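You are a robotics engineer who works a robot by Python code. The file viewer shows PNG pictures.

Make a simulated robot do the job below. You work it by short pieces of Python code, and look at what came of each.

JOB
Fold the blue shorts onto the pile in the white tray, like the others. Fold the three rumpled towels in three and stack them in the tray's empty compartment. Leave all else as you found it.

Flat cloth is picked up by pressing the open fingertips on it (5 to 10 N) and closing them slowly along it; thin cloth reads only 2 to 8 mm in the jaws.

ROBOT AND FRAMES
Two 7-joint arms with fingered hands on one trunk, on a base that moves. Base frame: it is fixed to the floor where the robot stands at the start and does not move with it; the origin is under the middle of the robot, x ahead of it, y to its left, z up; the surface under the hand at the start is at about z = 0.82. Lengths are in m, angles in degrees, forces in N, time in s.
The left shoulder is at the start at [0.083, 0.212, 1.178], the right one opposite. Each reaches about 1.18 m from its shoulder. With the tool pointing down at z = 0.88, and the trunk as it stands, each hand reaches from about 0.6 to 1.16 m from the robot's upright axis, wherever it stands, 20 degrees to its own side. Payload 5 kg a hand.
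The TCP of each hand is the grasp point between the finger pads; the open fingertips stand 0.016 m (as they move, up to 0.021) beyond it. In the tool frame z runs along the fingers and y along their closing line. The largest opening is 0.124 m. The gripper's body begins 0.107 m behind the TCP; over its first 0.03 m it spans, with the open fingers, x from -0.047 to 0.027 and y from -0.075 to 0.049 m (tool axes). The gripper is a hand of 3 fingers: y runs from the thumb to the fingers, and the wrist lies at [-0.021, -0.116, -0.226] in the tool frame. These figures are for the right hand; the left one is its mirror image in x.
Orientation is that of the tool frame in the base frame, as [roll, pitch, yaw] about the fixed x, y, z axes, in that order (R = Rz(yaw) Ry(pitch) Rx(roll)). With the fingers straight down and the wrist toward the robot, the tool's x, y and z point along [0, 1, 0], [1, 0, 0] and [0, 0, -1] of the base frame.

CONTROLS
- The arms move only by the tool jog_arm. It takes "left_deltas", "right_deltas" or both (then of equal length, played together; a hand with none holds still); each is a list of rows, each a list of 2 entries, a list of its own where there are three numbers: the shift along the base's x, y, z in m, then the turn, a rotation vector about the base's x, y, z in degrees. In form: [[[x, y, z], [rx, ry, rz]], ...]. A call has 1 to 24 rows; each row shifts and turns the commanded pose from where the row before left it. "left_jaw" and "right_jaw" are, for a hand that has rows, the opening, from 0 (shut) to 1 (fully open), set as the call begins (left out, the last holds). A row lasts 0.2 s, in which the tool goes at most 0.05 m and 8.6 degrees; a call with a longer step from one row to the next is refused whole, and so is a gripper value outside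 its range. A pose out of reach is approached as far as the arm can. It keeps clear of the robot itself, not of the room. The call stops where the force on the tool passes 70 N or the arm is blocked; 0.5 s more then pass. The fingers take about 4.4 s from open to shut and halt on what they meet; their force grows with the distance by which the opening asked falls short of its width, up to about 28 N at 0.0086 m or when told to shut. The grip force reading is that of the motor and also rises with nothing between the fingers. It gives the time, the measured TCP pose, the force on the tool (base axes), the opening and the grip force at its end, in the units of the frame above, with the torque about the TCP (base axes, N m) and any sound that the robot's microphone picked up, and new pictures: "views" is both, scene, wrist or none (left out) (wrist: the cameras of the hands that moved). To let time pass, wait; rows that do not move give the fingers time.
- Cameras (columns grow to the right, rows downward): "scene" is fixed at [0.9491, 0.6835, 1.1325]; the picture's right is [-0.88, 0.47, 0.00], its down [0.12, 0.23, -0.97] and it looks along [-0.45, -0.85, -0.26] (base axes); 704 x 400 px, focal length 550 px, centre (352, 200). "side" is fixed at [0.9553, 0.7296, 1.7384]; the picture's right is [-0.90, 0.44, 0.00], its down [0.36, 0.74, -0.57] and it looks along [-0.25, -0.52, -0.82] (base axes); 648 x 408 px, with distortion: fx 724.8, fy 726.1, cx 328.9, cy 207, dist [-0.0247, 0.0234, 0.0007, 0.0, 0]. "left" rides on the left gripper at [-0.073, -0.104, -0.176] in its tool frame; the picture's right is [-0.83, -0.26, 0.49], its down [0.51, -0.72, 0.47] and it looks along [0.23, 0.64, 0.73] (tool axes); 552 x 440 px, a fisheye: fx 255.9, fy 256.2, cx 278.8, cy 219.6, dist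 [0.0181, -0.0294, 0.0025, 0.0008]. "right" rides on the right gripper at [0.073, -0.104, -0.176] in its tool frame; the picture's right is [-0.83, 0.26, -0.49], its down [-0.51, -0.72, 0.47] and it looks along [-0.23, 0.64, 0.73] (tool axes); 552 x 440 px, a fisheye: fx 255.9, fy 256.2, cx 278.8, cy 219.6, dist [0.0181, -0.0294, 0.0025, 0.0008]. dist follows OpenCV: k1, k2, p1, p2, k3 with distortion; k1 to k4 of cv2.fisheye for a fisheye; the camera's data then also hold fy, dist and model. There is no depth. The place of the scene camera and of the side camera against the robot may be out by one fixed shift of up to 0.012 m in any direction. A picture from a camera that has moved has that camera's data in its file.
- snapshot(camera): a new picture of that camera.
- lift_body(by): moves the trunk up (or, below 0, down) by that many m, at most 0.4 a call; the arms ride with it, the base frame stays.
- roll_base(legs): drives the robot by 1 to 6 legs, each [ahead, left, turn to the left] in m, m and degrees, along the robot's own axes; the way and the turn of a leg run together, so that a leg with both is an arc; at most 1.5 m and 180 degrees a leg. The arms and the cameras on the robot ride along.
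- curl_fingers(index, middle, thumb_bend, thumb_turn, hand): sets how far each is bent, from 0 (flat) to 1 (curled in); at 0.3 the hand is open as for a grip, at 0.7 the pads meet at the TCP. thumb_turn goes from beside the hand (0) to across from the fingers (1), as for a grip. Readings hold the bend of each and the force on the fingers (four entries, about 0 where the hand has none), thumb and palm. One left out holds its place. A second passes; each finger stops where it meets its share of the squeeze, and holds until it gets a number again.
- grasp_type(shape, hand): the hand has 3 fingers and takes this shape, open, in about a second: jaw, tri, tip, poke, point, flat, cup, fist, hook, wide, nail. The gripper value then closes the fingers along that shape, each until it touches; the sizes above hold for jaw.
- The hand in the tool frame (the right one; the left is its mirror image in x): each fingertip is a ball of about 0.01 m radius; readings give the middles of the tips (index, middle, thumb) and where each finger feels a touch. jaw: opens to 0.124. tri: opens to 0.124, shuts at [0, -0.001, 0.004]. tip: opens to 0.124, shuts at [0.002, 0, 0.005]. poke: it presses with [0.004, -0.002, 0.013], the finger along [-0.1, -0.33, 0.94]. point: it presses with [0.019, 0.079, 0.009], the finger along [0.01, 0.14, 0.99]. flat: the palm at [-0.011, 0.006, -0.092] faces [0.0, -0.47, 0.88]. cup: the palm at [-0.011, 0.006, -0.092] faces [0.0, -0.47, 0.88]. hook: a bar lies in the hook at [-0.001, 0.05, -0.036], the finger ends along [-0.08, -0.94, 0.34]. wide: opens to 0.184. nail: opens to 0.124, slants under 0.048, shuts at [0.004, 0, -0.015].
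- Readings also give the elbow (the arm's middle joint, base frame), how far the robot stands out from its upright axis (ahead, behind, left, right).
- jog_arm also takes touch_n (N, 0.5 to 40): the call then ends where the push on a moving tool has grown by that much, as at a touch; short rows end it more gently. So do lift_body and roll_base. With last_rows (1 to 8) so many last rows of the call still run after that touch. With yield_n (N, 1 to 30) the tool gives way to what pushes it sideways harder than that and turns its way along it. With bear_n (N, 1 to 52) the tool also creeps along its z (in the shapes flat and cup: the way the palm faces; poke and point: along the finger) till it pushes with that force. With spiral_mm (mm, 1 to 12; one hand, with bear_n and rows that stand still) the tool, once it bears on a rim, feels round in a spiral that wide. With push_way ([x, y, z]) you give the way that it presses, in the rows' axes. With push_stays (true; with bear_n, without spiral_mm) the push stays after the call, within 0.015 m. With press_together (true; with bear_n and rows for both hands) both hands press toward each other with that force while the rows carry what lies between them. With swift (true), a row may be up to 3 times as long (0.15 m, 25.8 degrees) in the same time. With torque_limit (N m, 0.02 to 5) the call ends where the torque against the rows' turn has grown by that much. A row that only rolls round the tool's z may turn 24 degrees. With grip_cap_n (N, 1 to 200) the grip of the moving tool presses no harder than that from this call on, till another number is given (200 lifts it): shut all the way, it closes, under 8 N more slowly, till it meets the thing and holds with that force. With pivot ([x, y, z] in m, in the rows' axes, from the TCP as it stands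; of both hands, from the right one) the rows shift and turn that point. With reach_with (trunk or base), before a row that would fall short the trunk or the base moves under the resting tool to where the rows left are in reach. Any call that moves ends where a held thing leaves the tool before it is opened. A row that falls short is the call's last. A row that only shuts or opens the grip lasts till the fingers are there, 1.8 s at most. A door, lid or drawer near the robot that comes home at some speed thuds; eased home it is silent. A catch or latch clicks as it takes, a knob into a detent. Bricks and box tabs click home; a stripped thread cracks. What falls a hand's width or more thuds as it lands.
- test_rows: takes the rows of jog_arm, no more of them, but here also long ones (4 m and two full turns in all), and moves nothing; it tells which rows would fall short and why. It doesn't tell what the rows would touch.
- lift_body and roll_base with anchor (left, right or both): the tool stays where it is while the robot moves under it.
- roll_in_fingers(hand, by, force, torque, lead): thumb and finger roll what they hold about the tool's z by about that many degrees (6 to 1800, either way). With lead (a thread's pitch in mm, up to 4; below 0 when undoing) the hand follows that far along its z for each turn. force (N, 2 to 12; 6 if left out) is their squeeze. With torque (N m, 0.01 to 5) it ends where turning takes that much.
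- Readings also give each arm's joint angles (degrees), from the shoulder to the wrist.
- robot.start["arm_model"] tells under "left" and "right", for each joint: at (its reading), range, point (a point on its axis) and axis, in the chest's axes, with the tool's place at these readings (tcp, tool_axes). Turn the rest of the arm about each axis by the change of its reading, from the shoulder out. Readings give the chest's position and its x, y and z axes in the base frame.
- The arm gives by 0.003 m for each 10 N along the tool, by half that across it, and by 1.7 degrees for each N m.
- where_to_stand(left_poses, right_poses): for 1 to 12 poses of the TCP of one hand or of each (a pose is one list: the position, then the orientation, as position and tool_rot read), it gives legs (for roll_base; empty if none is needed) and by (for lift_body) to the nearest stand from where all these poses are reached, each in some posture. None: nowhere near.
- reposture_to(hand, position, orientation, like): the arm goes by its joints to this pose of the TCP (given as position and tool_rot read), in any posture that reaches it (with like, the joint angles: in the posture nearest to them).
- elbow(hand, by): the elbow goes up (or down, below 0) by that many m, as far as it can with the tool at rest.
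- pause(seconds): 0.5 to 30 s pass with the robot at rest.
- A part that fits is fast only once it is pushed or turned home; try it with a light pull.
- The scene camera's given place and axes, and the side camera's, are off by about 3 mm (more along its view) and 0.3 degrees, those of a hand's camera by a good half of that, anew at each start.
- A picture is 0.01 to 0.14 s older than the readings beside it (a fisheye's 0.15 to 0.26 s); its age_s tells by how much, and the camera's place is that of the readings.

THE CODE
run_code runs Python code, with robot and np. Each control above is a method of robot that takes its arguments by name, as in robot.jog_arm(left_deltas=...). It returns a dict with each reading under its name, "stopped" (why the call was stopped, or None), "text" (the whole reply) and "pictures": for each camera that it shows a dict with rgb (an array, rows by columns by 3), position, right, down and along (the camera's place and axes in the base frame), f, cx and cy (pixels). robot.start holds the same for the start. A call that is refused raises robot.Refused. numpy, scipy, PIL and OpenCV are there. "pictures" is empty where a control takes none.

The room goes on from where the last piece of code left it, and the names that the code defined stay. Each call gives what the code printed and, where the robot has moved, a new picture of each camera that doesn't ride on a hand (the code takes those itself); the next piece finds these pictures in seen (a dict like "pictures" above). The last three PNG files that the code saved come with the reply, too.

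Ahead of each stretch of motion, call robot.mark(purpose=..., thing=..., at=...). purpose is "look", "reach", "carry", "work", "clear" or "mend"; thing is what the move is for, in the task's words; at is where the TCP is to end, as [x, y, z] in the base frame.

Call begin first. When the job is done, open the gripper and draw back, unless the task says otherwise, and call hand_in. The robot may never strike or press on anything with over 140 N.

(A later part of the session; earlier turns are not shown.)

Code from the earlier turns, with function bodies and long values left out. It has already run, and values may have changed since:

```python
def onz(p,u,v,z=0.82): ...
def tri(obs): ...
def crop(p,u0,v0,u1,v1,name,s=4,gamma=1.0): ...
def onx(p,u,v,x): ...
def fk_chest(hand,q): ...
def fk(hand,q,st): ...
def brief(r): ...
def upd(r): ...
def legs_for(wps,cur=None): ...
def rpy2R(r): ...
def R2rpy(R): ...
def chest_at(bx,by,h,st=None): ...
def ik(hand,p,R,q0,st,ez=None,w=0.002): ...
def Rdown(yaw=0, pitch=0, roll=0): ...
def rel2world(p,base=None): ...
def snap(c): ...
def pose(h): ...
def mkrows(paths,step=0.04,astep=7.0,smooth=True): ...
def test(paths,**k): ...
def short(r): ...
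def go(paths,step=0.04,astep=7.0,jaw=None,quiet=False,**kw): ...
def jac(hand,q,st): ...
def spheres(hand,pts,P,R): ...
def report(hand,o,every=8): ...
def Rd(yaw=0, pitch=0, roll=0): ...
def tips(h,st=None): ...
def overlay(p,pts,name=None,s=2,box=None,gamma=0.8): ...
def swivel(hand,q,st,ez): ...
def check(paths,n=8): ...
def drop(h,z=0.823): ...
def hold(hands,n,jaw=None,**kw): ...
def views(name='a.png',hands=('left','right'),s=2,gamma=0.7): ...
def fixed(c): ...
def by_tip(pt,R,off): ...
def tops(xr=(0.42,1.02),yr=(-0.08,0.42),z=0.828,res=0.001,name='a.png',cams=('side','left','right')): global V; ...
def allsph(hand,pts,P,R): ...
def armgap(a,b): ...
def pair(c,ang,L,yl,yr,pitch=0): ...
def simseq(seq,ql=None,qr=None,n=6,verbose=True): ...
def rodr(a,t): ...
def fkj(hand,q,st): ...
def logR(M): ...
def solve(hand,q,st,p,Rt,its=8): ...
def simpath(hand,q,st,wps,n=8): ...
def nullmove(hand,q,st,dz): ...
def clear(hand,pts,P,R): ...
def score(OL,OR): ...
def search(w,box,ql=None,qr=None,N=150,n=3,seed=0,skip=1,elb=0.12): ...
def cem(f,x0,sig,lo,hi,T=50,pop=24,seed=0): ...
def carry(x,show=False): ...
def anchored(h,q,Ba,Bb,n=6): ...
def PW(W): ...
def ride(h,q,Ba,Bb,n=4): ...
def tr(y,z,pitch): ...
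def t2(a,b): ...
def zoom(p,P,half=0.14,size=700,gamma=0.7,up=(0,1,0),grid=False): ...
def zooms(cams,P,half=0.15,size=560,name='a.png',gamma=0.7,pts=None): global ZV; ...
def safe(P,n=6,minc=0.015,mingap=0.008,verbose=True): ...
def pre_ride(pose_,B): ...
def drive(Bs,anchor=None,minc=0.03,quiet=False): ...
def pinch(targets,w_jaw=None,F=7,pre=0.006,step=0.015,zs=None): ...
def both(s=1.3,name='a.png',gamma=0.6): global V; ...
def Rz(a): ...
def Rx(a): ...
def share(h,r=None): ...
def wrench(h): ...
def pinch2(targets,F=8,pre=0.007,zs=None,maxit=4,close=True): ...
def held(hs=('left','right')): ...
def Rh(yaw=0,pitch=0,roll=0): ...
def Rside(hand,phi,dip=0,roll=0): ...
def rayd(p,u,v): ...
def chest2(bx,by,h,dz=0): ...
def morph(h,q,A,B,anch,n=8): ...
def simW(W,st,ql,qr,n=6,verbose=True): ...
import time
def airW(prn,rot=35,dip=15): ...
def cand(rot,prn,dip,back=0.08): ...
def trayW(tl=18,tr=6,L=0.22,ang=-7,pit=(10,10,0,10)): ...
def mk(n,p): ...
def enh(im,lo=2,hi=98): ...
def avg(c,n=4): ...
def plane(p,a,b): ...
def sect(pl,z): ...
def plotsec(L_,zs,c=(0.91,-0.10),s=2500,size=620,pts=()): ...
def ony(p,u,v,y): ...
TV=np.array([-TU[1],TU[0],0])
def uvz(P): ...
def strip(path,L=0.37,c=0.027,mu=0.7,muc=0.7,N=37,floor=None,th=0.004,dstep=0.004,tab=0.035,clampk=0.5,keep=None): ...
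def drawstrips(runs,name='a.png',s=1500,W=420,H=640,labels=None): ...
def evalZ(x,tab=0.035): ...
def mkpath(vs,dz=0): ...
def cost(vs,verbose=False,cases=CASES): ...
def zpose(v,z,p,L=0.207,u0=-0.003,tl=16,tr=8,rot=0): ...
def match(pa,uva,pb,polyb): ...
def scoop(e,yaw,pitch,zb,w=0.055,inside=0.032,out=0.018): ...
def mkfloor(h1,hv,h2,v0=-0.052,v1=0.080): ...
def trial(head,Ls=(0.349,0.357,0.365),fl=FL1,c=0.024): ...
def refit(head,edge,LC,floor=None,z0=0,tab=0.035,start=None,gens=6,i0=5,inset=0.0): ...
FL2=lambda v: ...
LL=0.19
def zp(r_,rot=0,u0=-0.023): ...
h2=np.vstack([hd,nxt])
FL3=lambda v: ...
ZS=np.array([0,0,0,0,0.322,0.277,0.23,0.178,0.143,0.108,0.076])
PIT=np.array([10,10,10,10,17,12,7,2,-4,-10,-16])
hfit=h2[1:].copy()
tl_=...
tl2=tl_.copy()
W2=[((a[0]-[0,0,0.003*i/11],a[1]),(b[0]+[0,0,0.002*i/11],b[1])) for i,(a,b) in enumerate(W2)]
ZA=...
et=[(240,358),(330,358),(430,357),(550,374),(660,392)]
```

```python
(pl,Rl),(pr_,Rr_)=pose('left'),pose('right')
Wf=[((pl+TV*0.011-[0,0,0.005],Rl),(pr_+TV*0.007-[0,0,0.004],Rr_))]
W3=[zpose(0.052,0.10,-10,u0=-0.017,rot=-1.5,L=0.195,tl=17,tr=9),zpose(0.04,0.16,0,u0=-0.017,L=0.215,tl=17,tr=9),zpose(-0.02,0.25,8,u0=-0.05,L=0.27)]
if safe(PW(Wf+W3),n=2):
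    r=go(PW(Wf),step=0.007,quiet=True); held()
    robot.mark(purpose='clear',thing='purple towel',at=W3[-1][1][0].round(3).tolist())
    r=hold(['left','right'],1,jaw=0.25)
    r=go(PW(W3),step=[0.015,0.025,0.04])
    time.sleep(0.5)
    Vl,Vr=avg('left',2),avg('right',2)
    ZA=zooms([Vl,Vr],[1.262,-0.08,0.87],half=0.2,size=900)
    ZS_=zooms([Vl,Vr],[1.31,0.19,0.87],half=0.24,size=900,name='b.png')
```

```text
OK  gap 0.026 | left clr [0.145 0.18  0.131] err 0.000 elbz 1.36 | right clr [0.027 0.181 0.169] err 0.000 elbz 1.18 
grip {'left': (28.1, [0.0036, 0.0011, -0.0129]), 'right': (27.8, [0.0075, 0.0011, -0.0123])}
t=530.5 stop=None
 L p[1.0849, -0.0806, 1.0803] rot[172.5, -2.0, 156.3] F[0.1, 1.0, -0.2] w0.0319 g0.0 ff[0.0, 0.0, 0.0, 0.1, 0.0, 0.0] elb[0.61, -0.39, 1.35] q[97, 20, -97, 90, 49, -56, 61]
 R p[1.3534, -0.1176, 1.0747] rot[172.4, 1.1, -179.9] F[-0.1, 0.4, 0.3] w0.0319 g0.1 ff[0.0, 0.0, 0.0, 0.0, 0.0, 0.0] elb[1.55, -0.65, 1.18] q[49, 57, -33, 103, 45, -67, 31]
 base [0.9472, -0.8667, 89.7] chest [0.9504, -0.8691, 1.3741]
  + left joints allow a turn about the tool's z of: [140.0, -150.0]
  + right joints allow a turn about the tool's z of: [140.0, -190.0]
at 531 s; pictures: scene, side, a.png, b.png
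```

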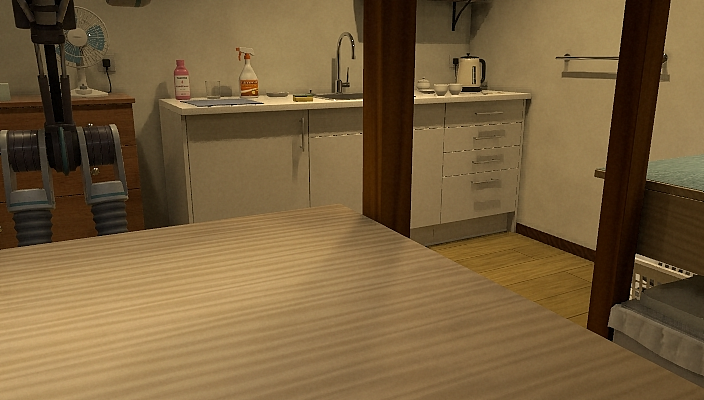

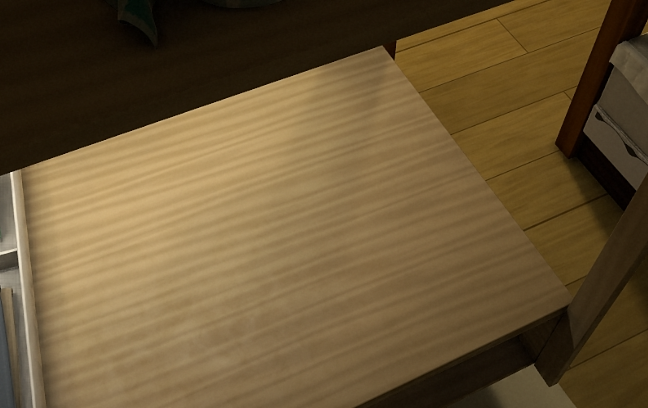

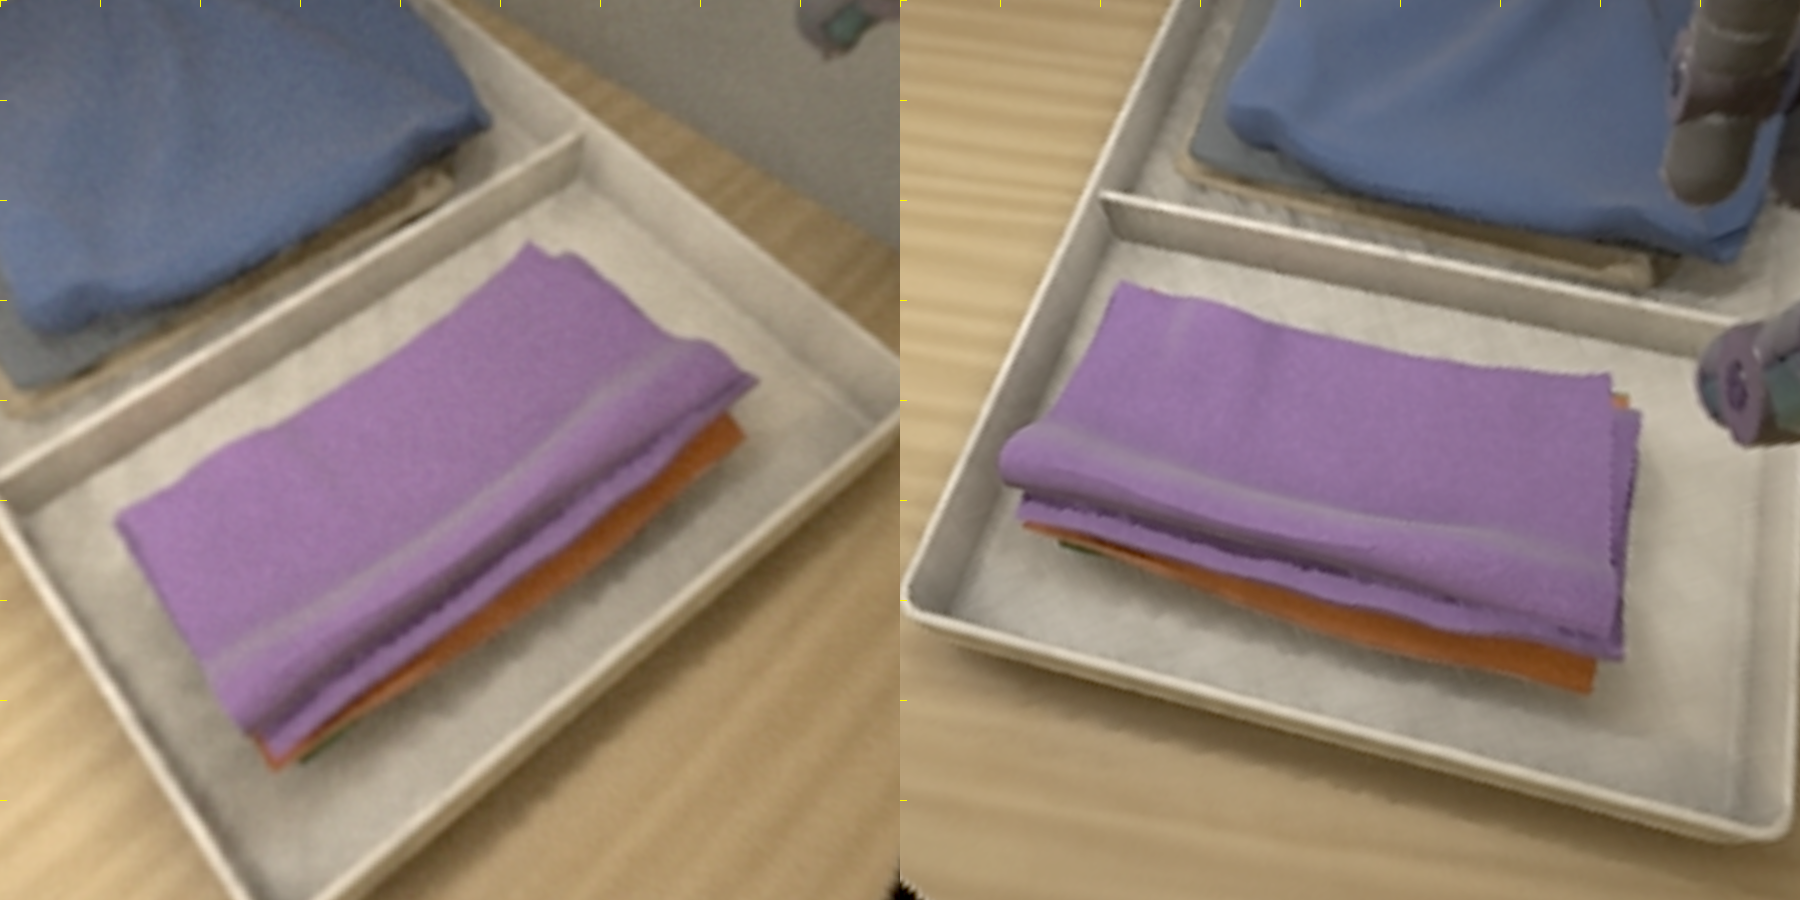

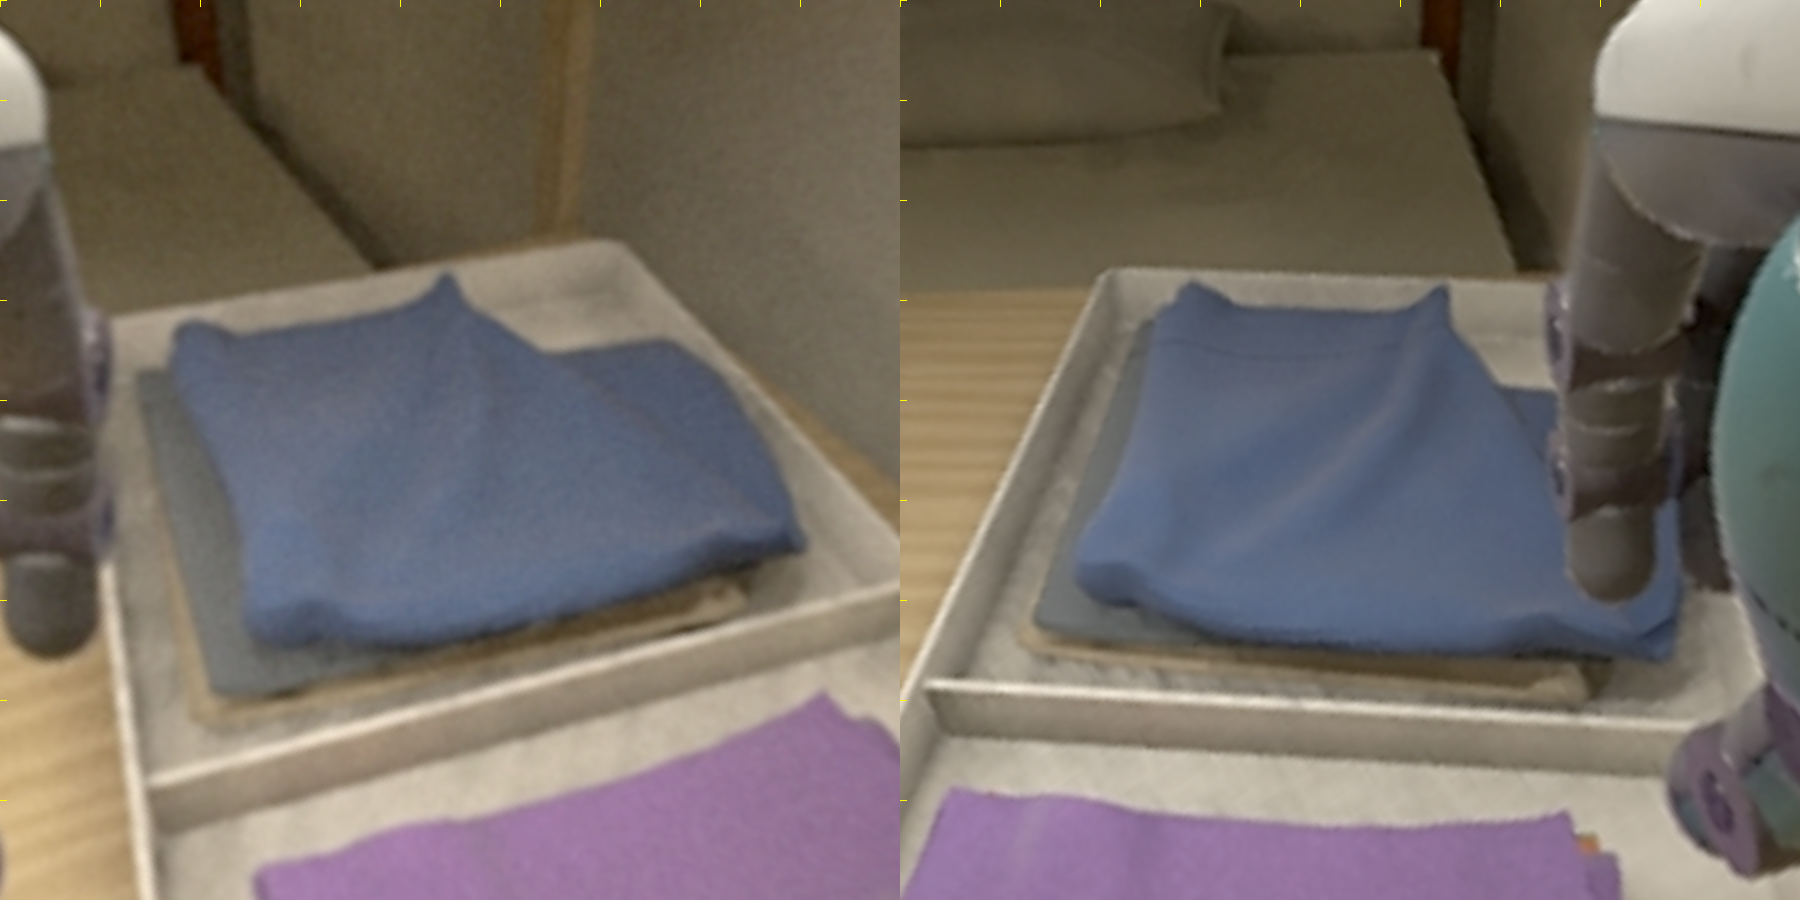

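```python
for nm,a,b in [('purple FL',(116,520),(222,282)),('purple FR',(530,240),(710,374)),('purple edgeR',(761,381),(722,659)),('purple edgeL',(277,760),(118,515)),('orange edgeR',(746,437),(692,693)),('orange edgeL',(273,771),(123,527))]:
    X=tri([(ZA[0],*a),(ZA[1],*b)]); print(nm,uvz(X[0]),X[1])
for nm,a,b in [('waistR',(448,272),(543,287)),('waistL',(185,322),(292,281)),('waist mid',(320,325),(420,309)),('blue NL',(252,625),(178,572)),('grey NL',(213,692),(135,625)),('tan NL',(195,720),(120,640)),('blue NR',(805,548),(772,660)),('tan NR',(745,600),(690,690)),('grey FL',(140,372),(243,322)),('notch',(545,352),(598,387))]:
    X=tri([(ZS_[0],*a),(ZS_[1],*b)]); print(nm,uvz(X[0]),X[1])
Vl,Vr=avg('left',4),avg('right',4)
ZW=zooms([Vl,Vr],[1.28,0.27,0.89],half=0.13,size=900,name='a.png',gamma=0.6)
```

```text
purple FL [-0.143  0.07   0.863] [0.001 0.001]
purple FR [0.096 0.071 0.873] [0.0019 0.0019]
purple edgeR [ 0.114 -0.063  0.884] [0.0006 0.0006]
purple edgeL [-0.145 -0.058  0.863] [0.0002 0.0002]
orange edgeR [ 0.113 -0.069  0.845] [0.001 0.001]
orange edgeL [-0.149 -0.057  0.846] [0.0015 0.0015]
waistR [0.049 0.428 0.886] [0.0031 0.0031]
waistL [-0.116  0.451  0.868] [0.002 0.002]
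waist mid [-0.031  0.452  0.849] [0.0018 0.0018]
blue NL [-0.123  0.185  0.868] [0.0022 0.0022]
grey NL [-0.145  0.174  0.843] [0.0029 0.0029]
tan NL [-0.155  0.174  0.829] [0.0017 0.0017]
blue NR [0.157 0.171 0.844] [0.0027 0.0027]
tan NR [0.121 0.164 0.826] [0.0017 0.0017]
grey FL [-0.149  0.436  0.846] [0.0033 0.0033]
notch [0.081 0.341 0.872] [0.003 0.003]
at 531 s; pictures: a.png
```

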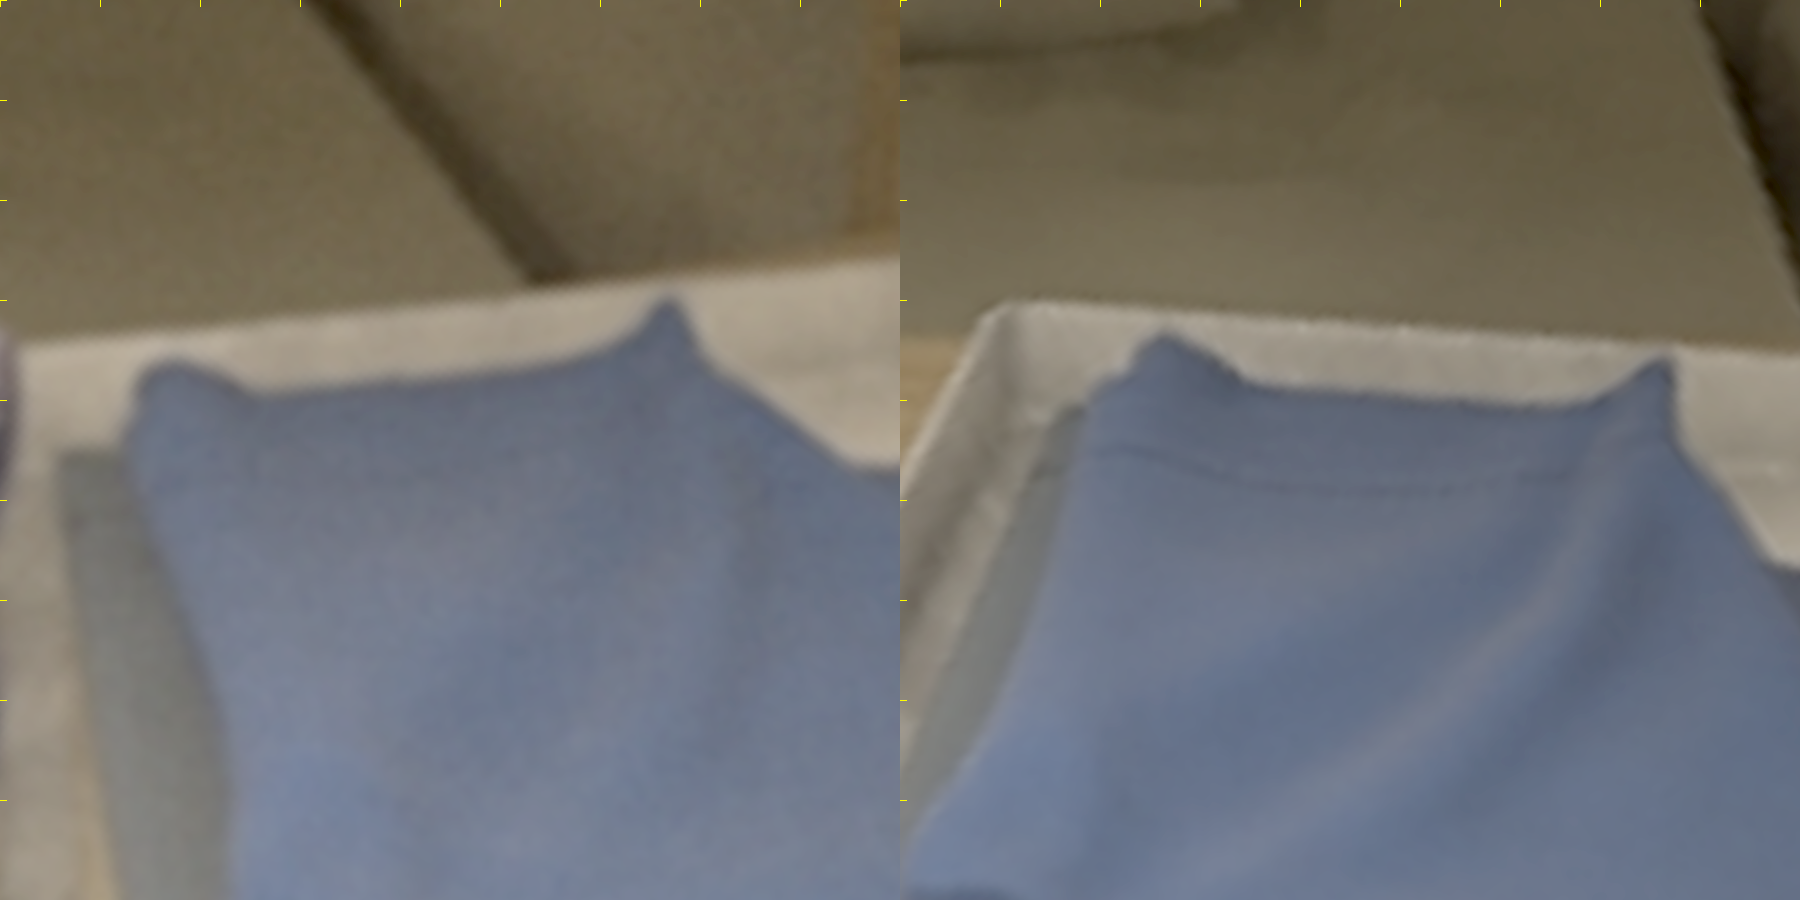

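```python
HEAP=(1.08,1.5,-0.22,0.4,0,0.91)
P={'left':[([0.84,-0.24,1.08],Rdown(-30,10))],'right':[([1.20,-0.33,1.09],Rdown(8,10))]}
if safe(P):
    robot.mark(purpose='clear',thing='purple towel',at=[1.20,-0.33,1.09])
    r=go(P,jaw={'left':1.0,'right':1.0}); r=upd(robot.pause(seconds=2.5)); short(r)
    Vl,Vr=avg('left',4),avg('right',4)
    ZA=zooms([Vl,Vr],[1.255,-0.08,0.86],half=0.17,size=900,name='a.png'); both(name='b.png')
```

```text
OK  gap 0.126 | left clr [0.101 0.27  0.15 ] err 0.000 elbz 1.36 | right clr [0.037 0.259 0.207] err 0.000 elbz 1.20 
t=533.3 stop=None
 L p[0.8405, -0.2395, 1.08] rot[170.0, -0.2, 150.0] F[0.0, 0.9, 0.1] w0.1224 g0.1 ff[0.0, 0.0, 0.0, 0.0, 0.1, 0.0] elb[0.36, -0.56, 1.36] q[98, 57, -100, 124, 45, -48, 55]
 R p[1.1997, -0.3302, 1.0905] rot[169.7, -0.1, -172.1] F[0.1, 0.8, 0.0] w0.1186 g0.1 ff[0.1, 0.0, 0.0, 0.0, 0.0, 0.1] elb[1.59, -0.73, 1.2] q[35, 67, -31, 140, 37, -73, 52]
 base [0.9473, -0.8667, 89.7] chest [0.9507, -0.8685, 1.3735]
  + left joints allow a turn about the tool's z of: [210.0, -120.0]
  + right joints allow a turn about the tool's z of: [50.0, -240.0]
t=535.8 stop=None
 L p[0.8401, -0.24, 1.0803] rot[170.0, -0.2, 150.0] F[-0.1, 0.8, 0.0] w0.1224 g0.0 ff[0.0, 0.1, 0.0, 0.0, 0.0, 0.0] elb[0.36, -0.56, 1.36] q[98, 57, -100, 124, 45, -48, 55]
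 R p[1.1995, -0.3305, 1.0908] rot[169.7, -0.1, -172.0] F[0.0, 0.6, 0.1] w0.1186 g0.0 ff[0.0, 0.1, 0.0, 0.1, 0.0, 0.0] elb[1.59, -0.73, 1.2] q[35, 67, -31, 140, 37, -73, 52]
 base [0.9473, -0.8667, 89.7] chest [0.9504, -0.869, 1.3735]
  + left_mean force: [0.07, 0.83, 0.04]
  + right_mean force: [-0.05, 0.65, 0.08]
at 536 s; pictures: scene, side, a.png, b.png
```

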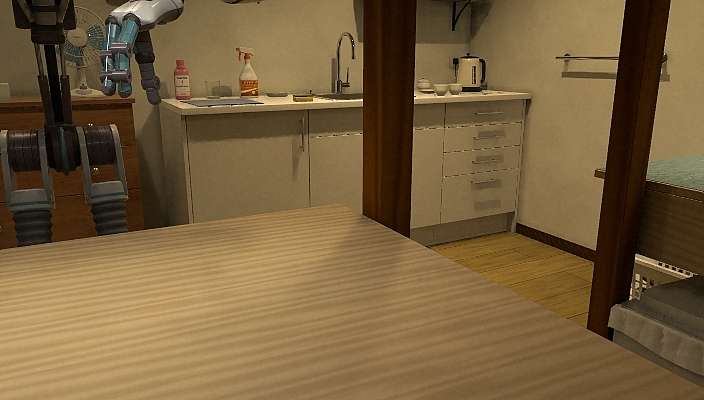

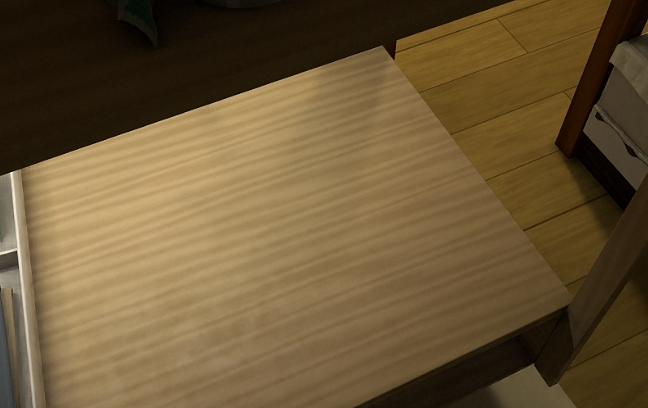

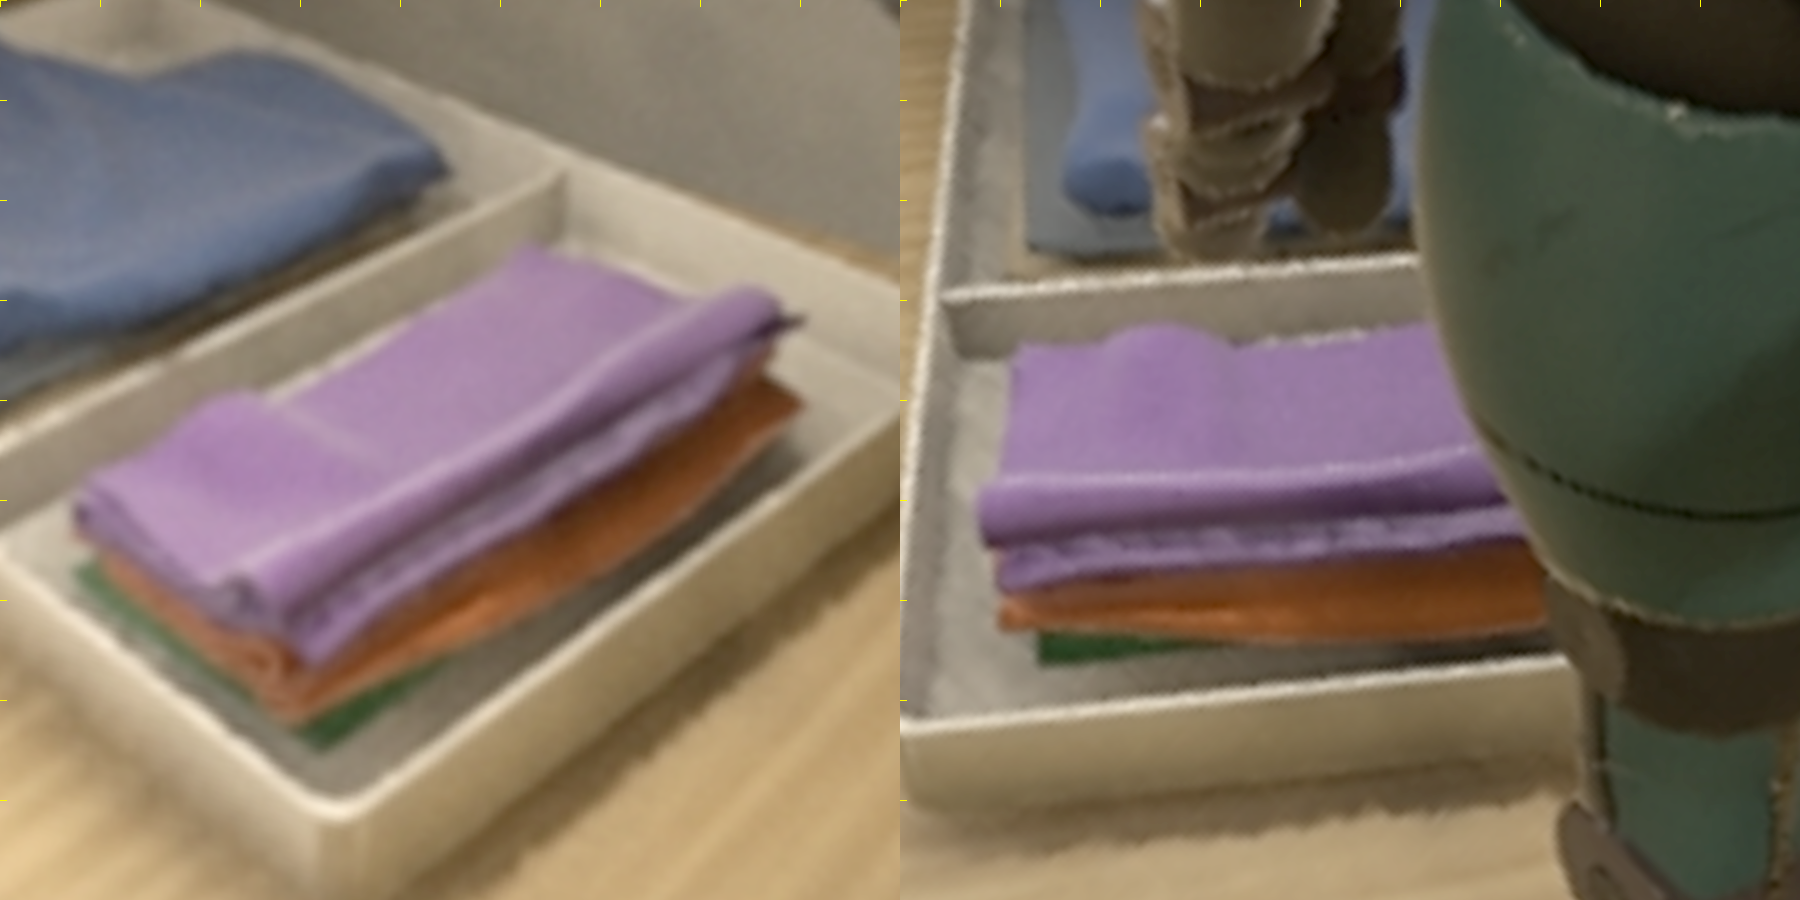

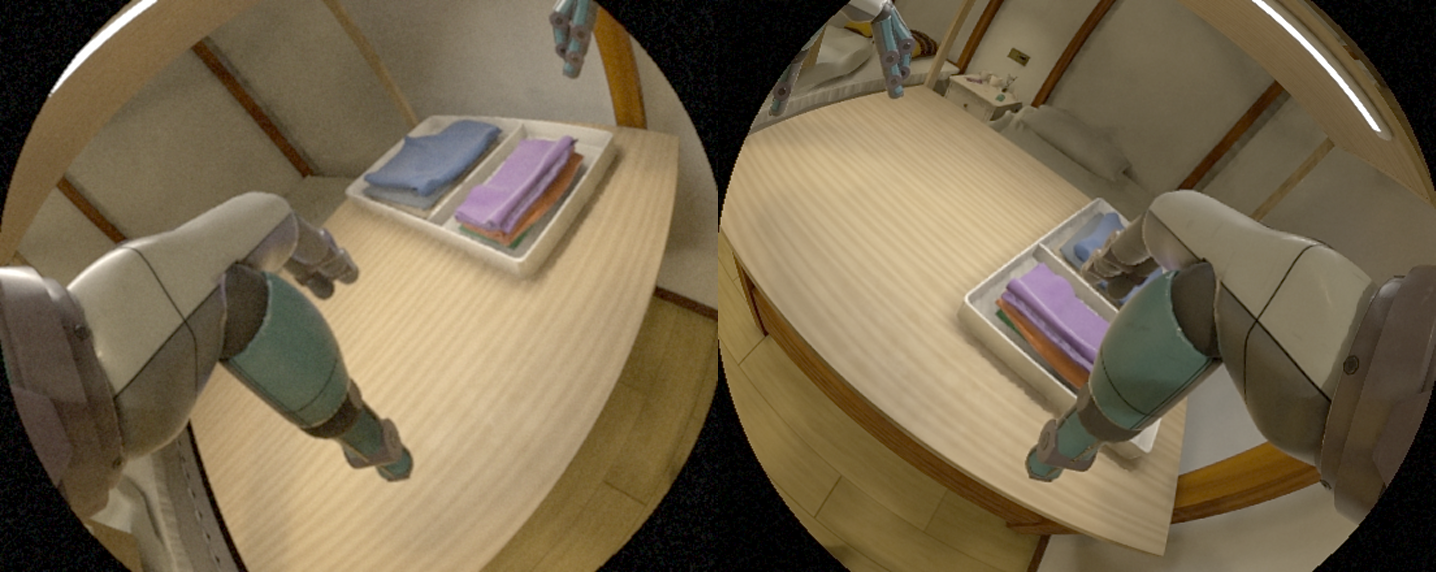

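Request:
hand_in()

```text
Handed in.
```

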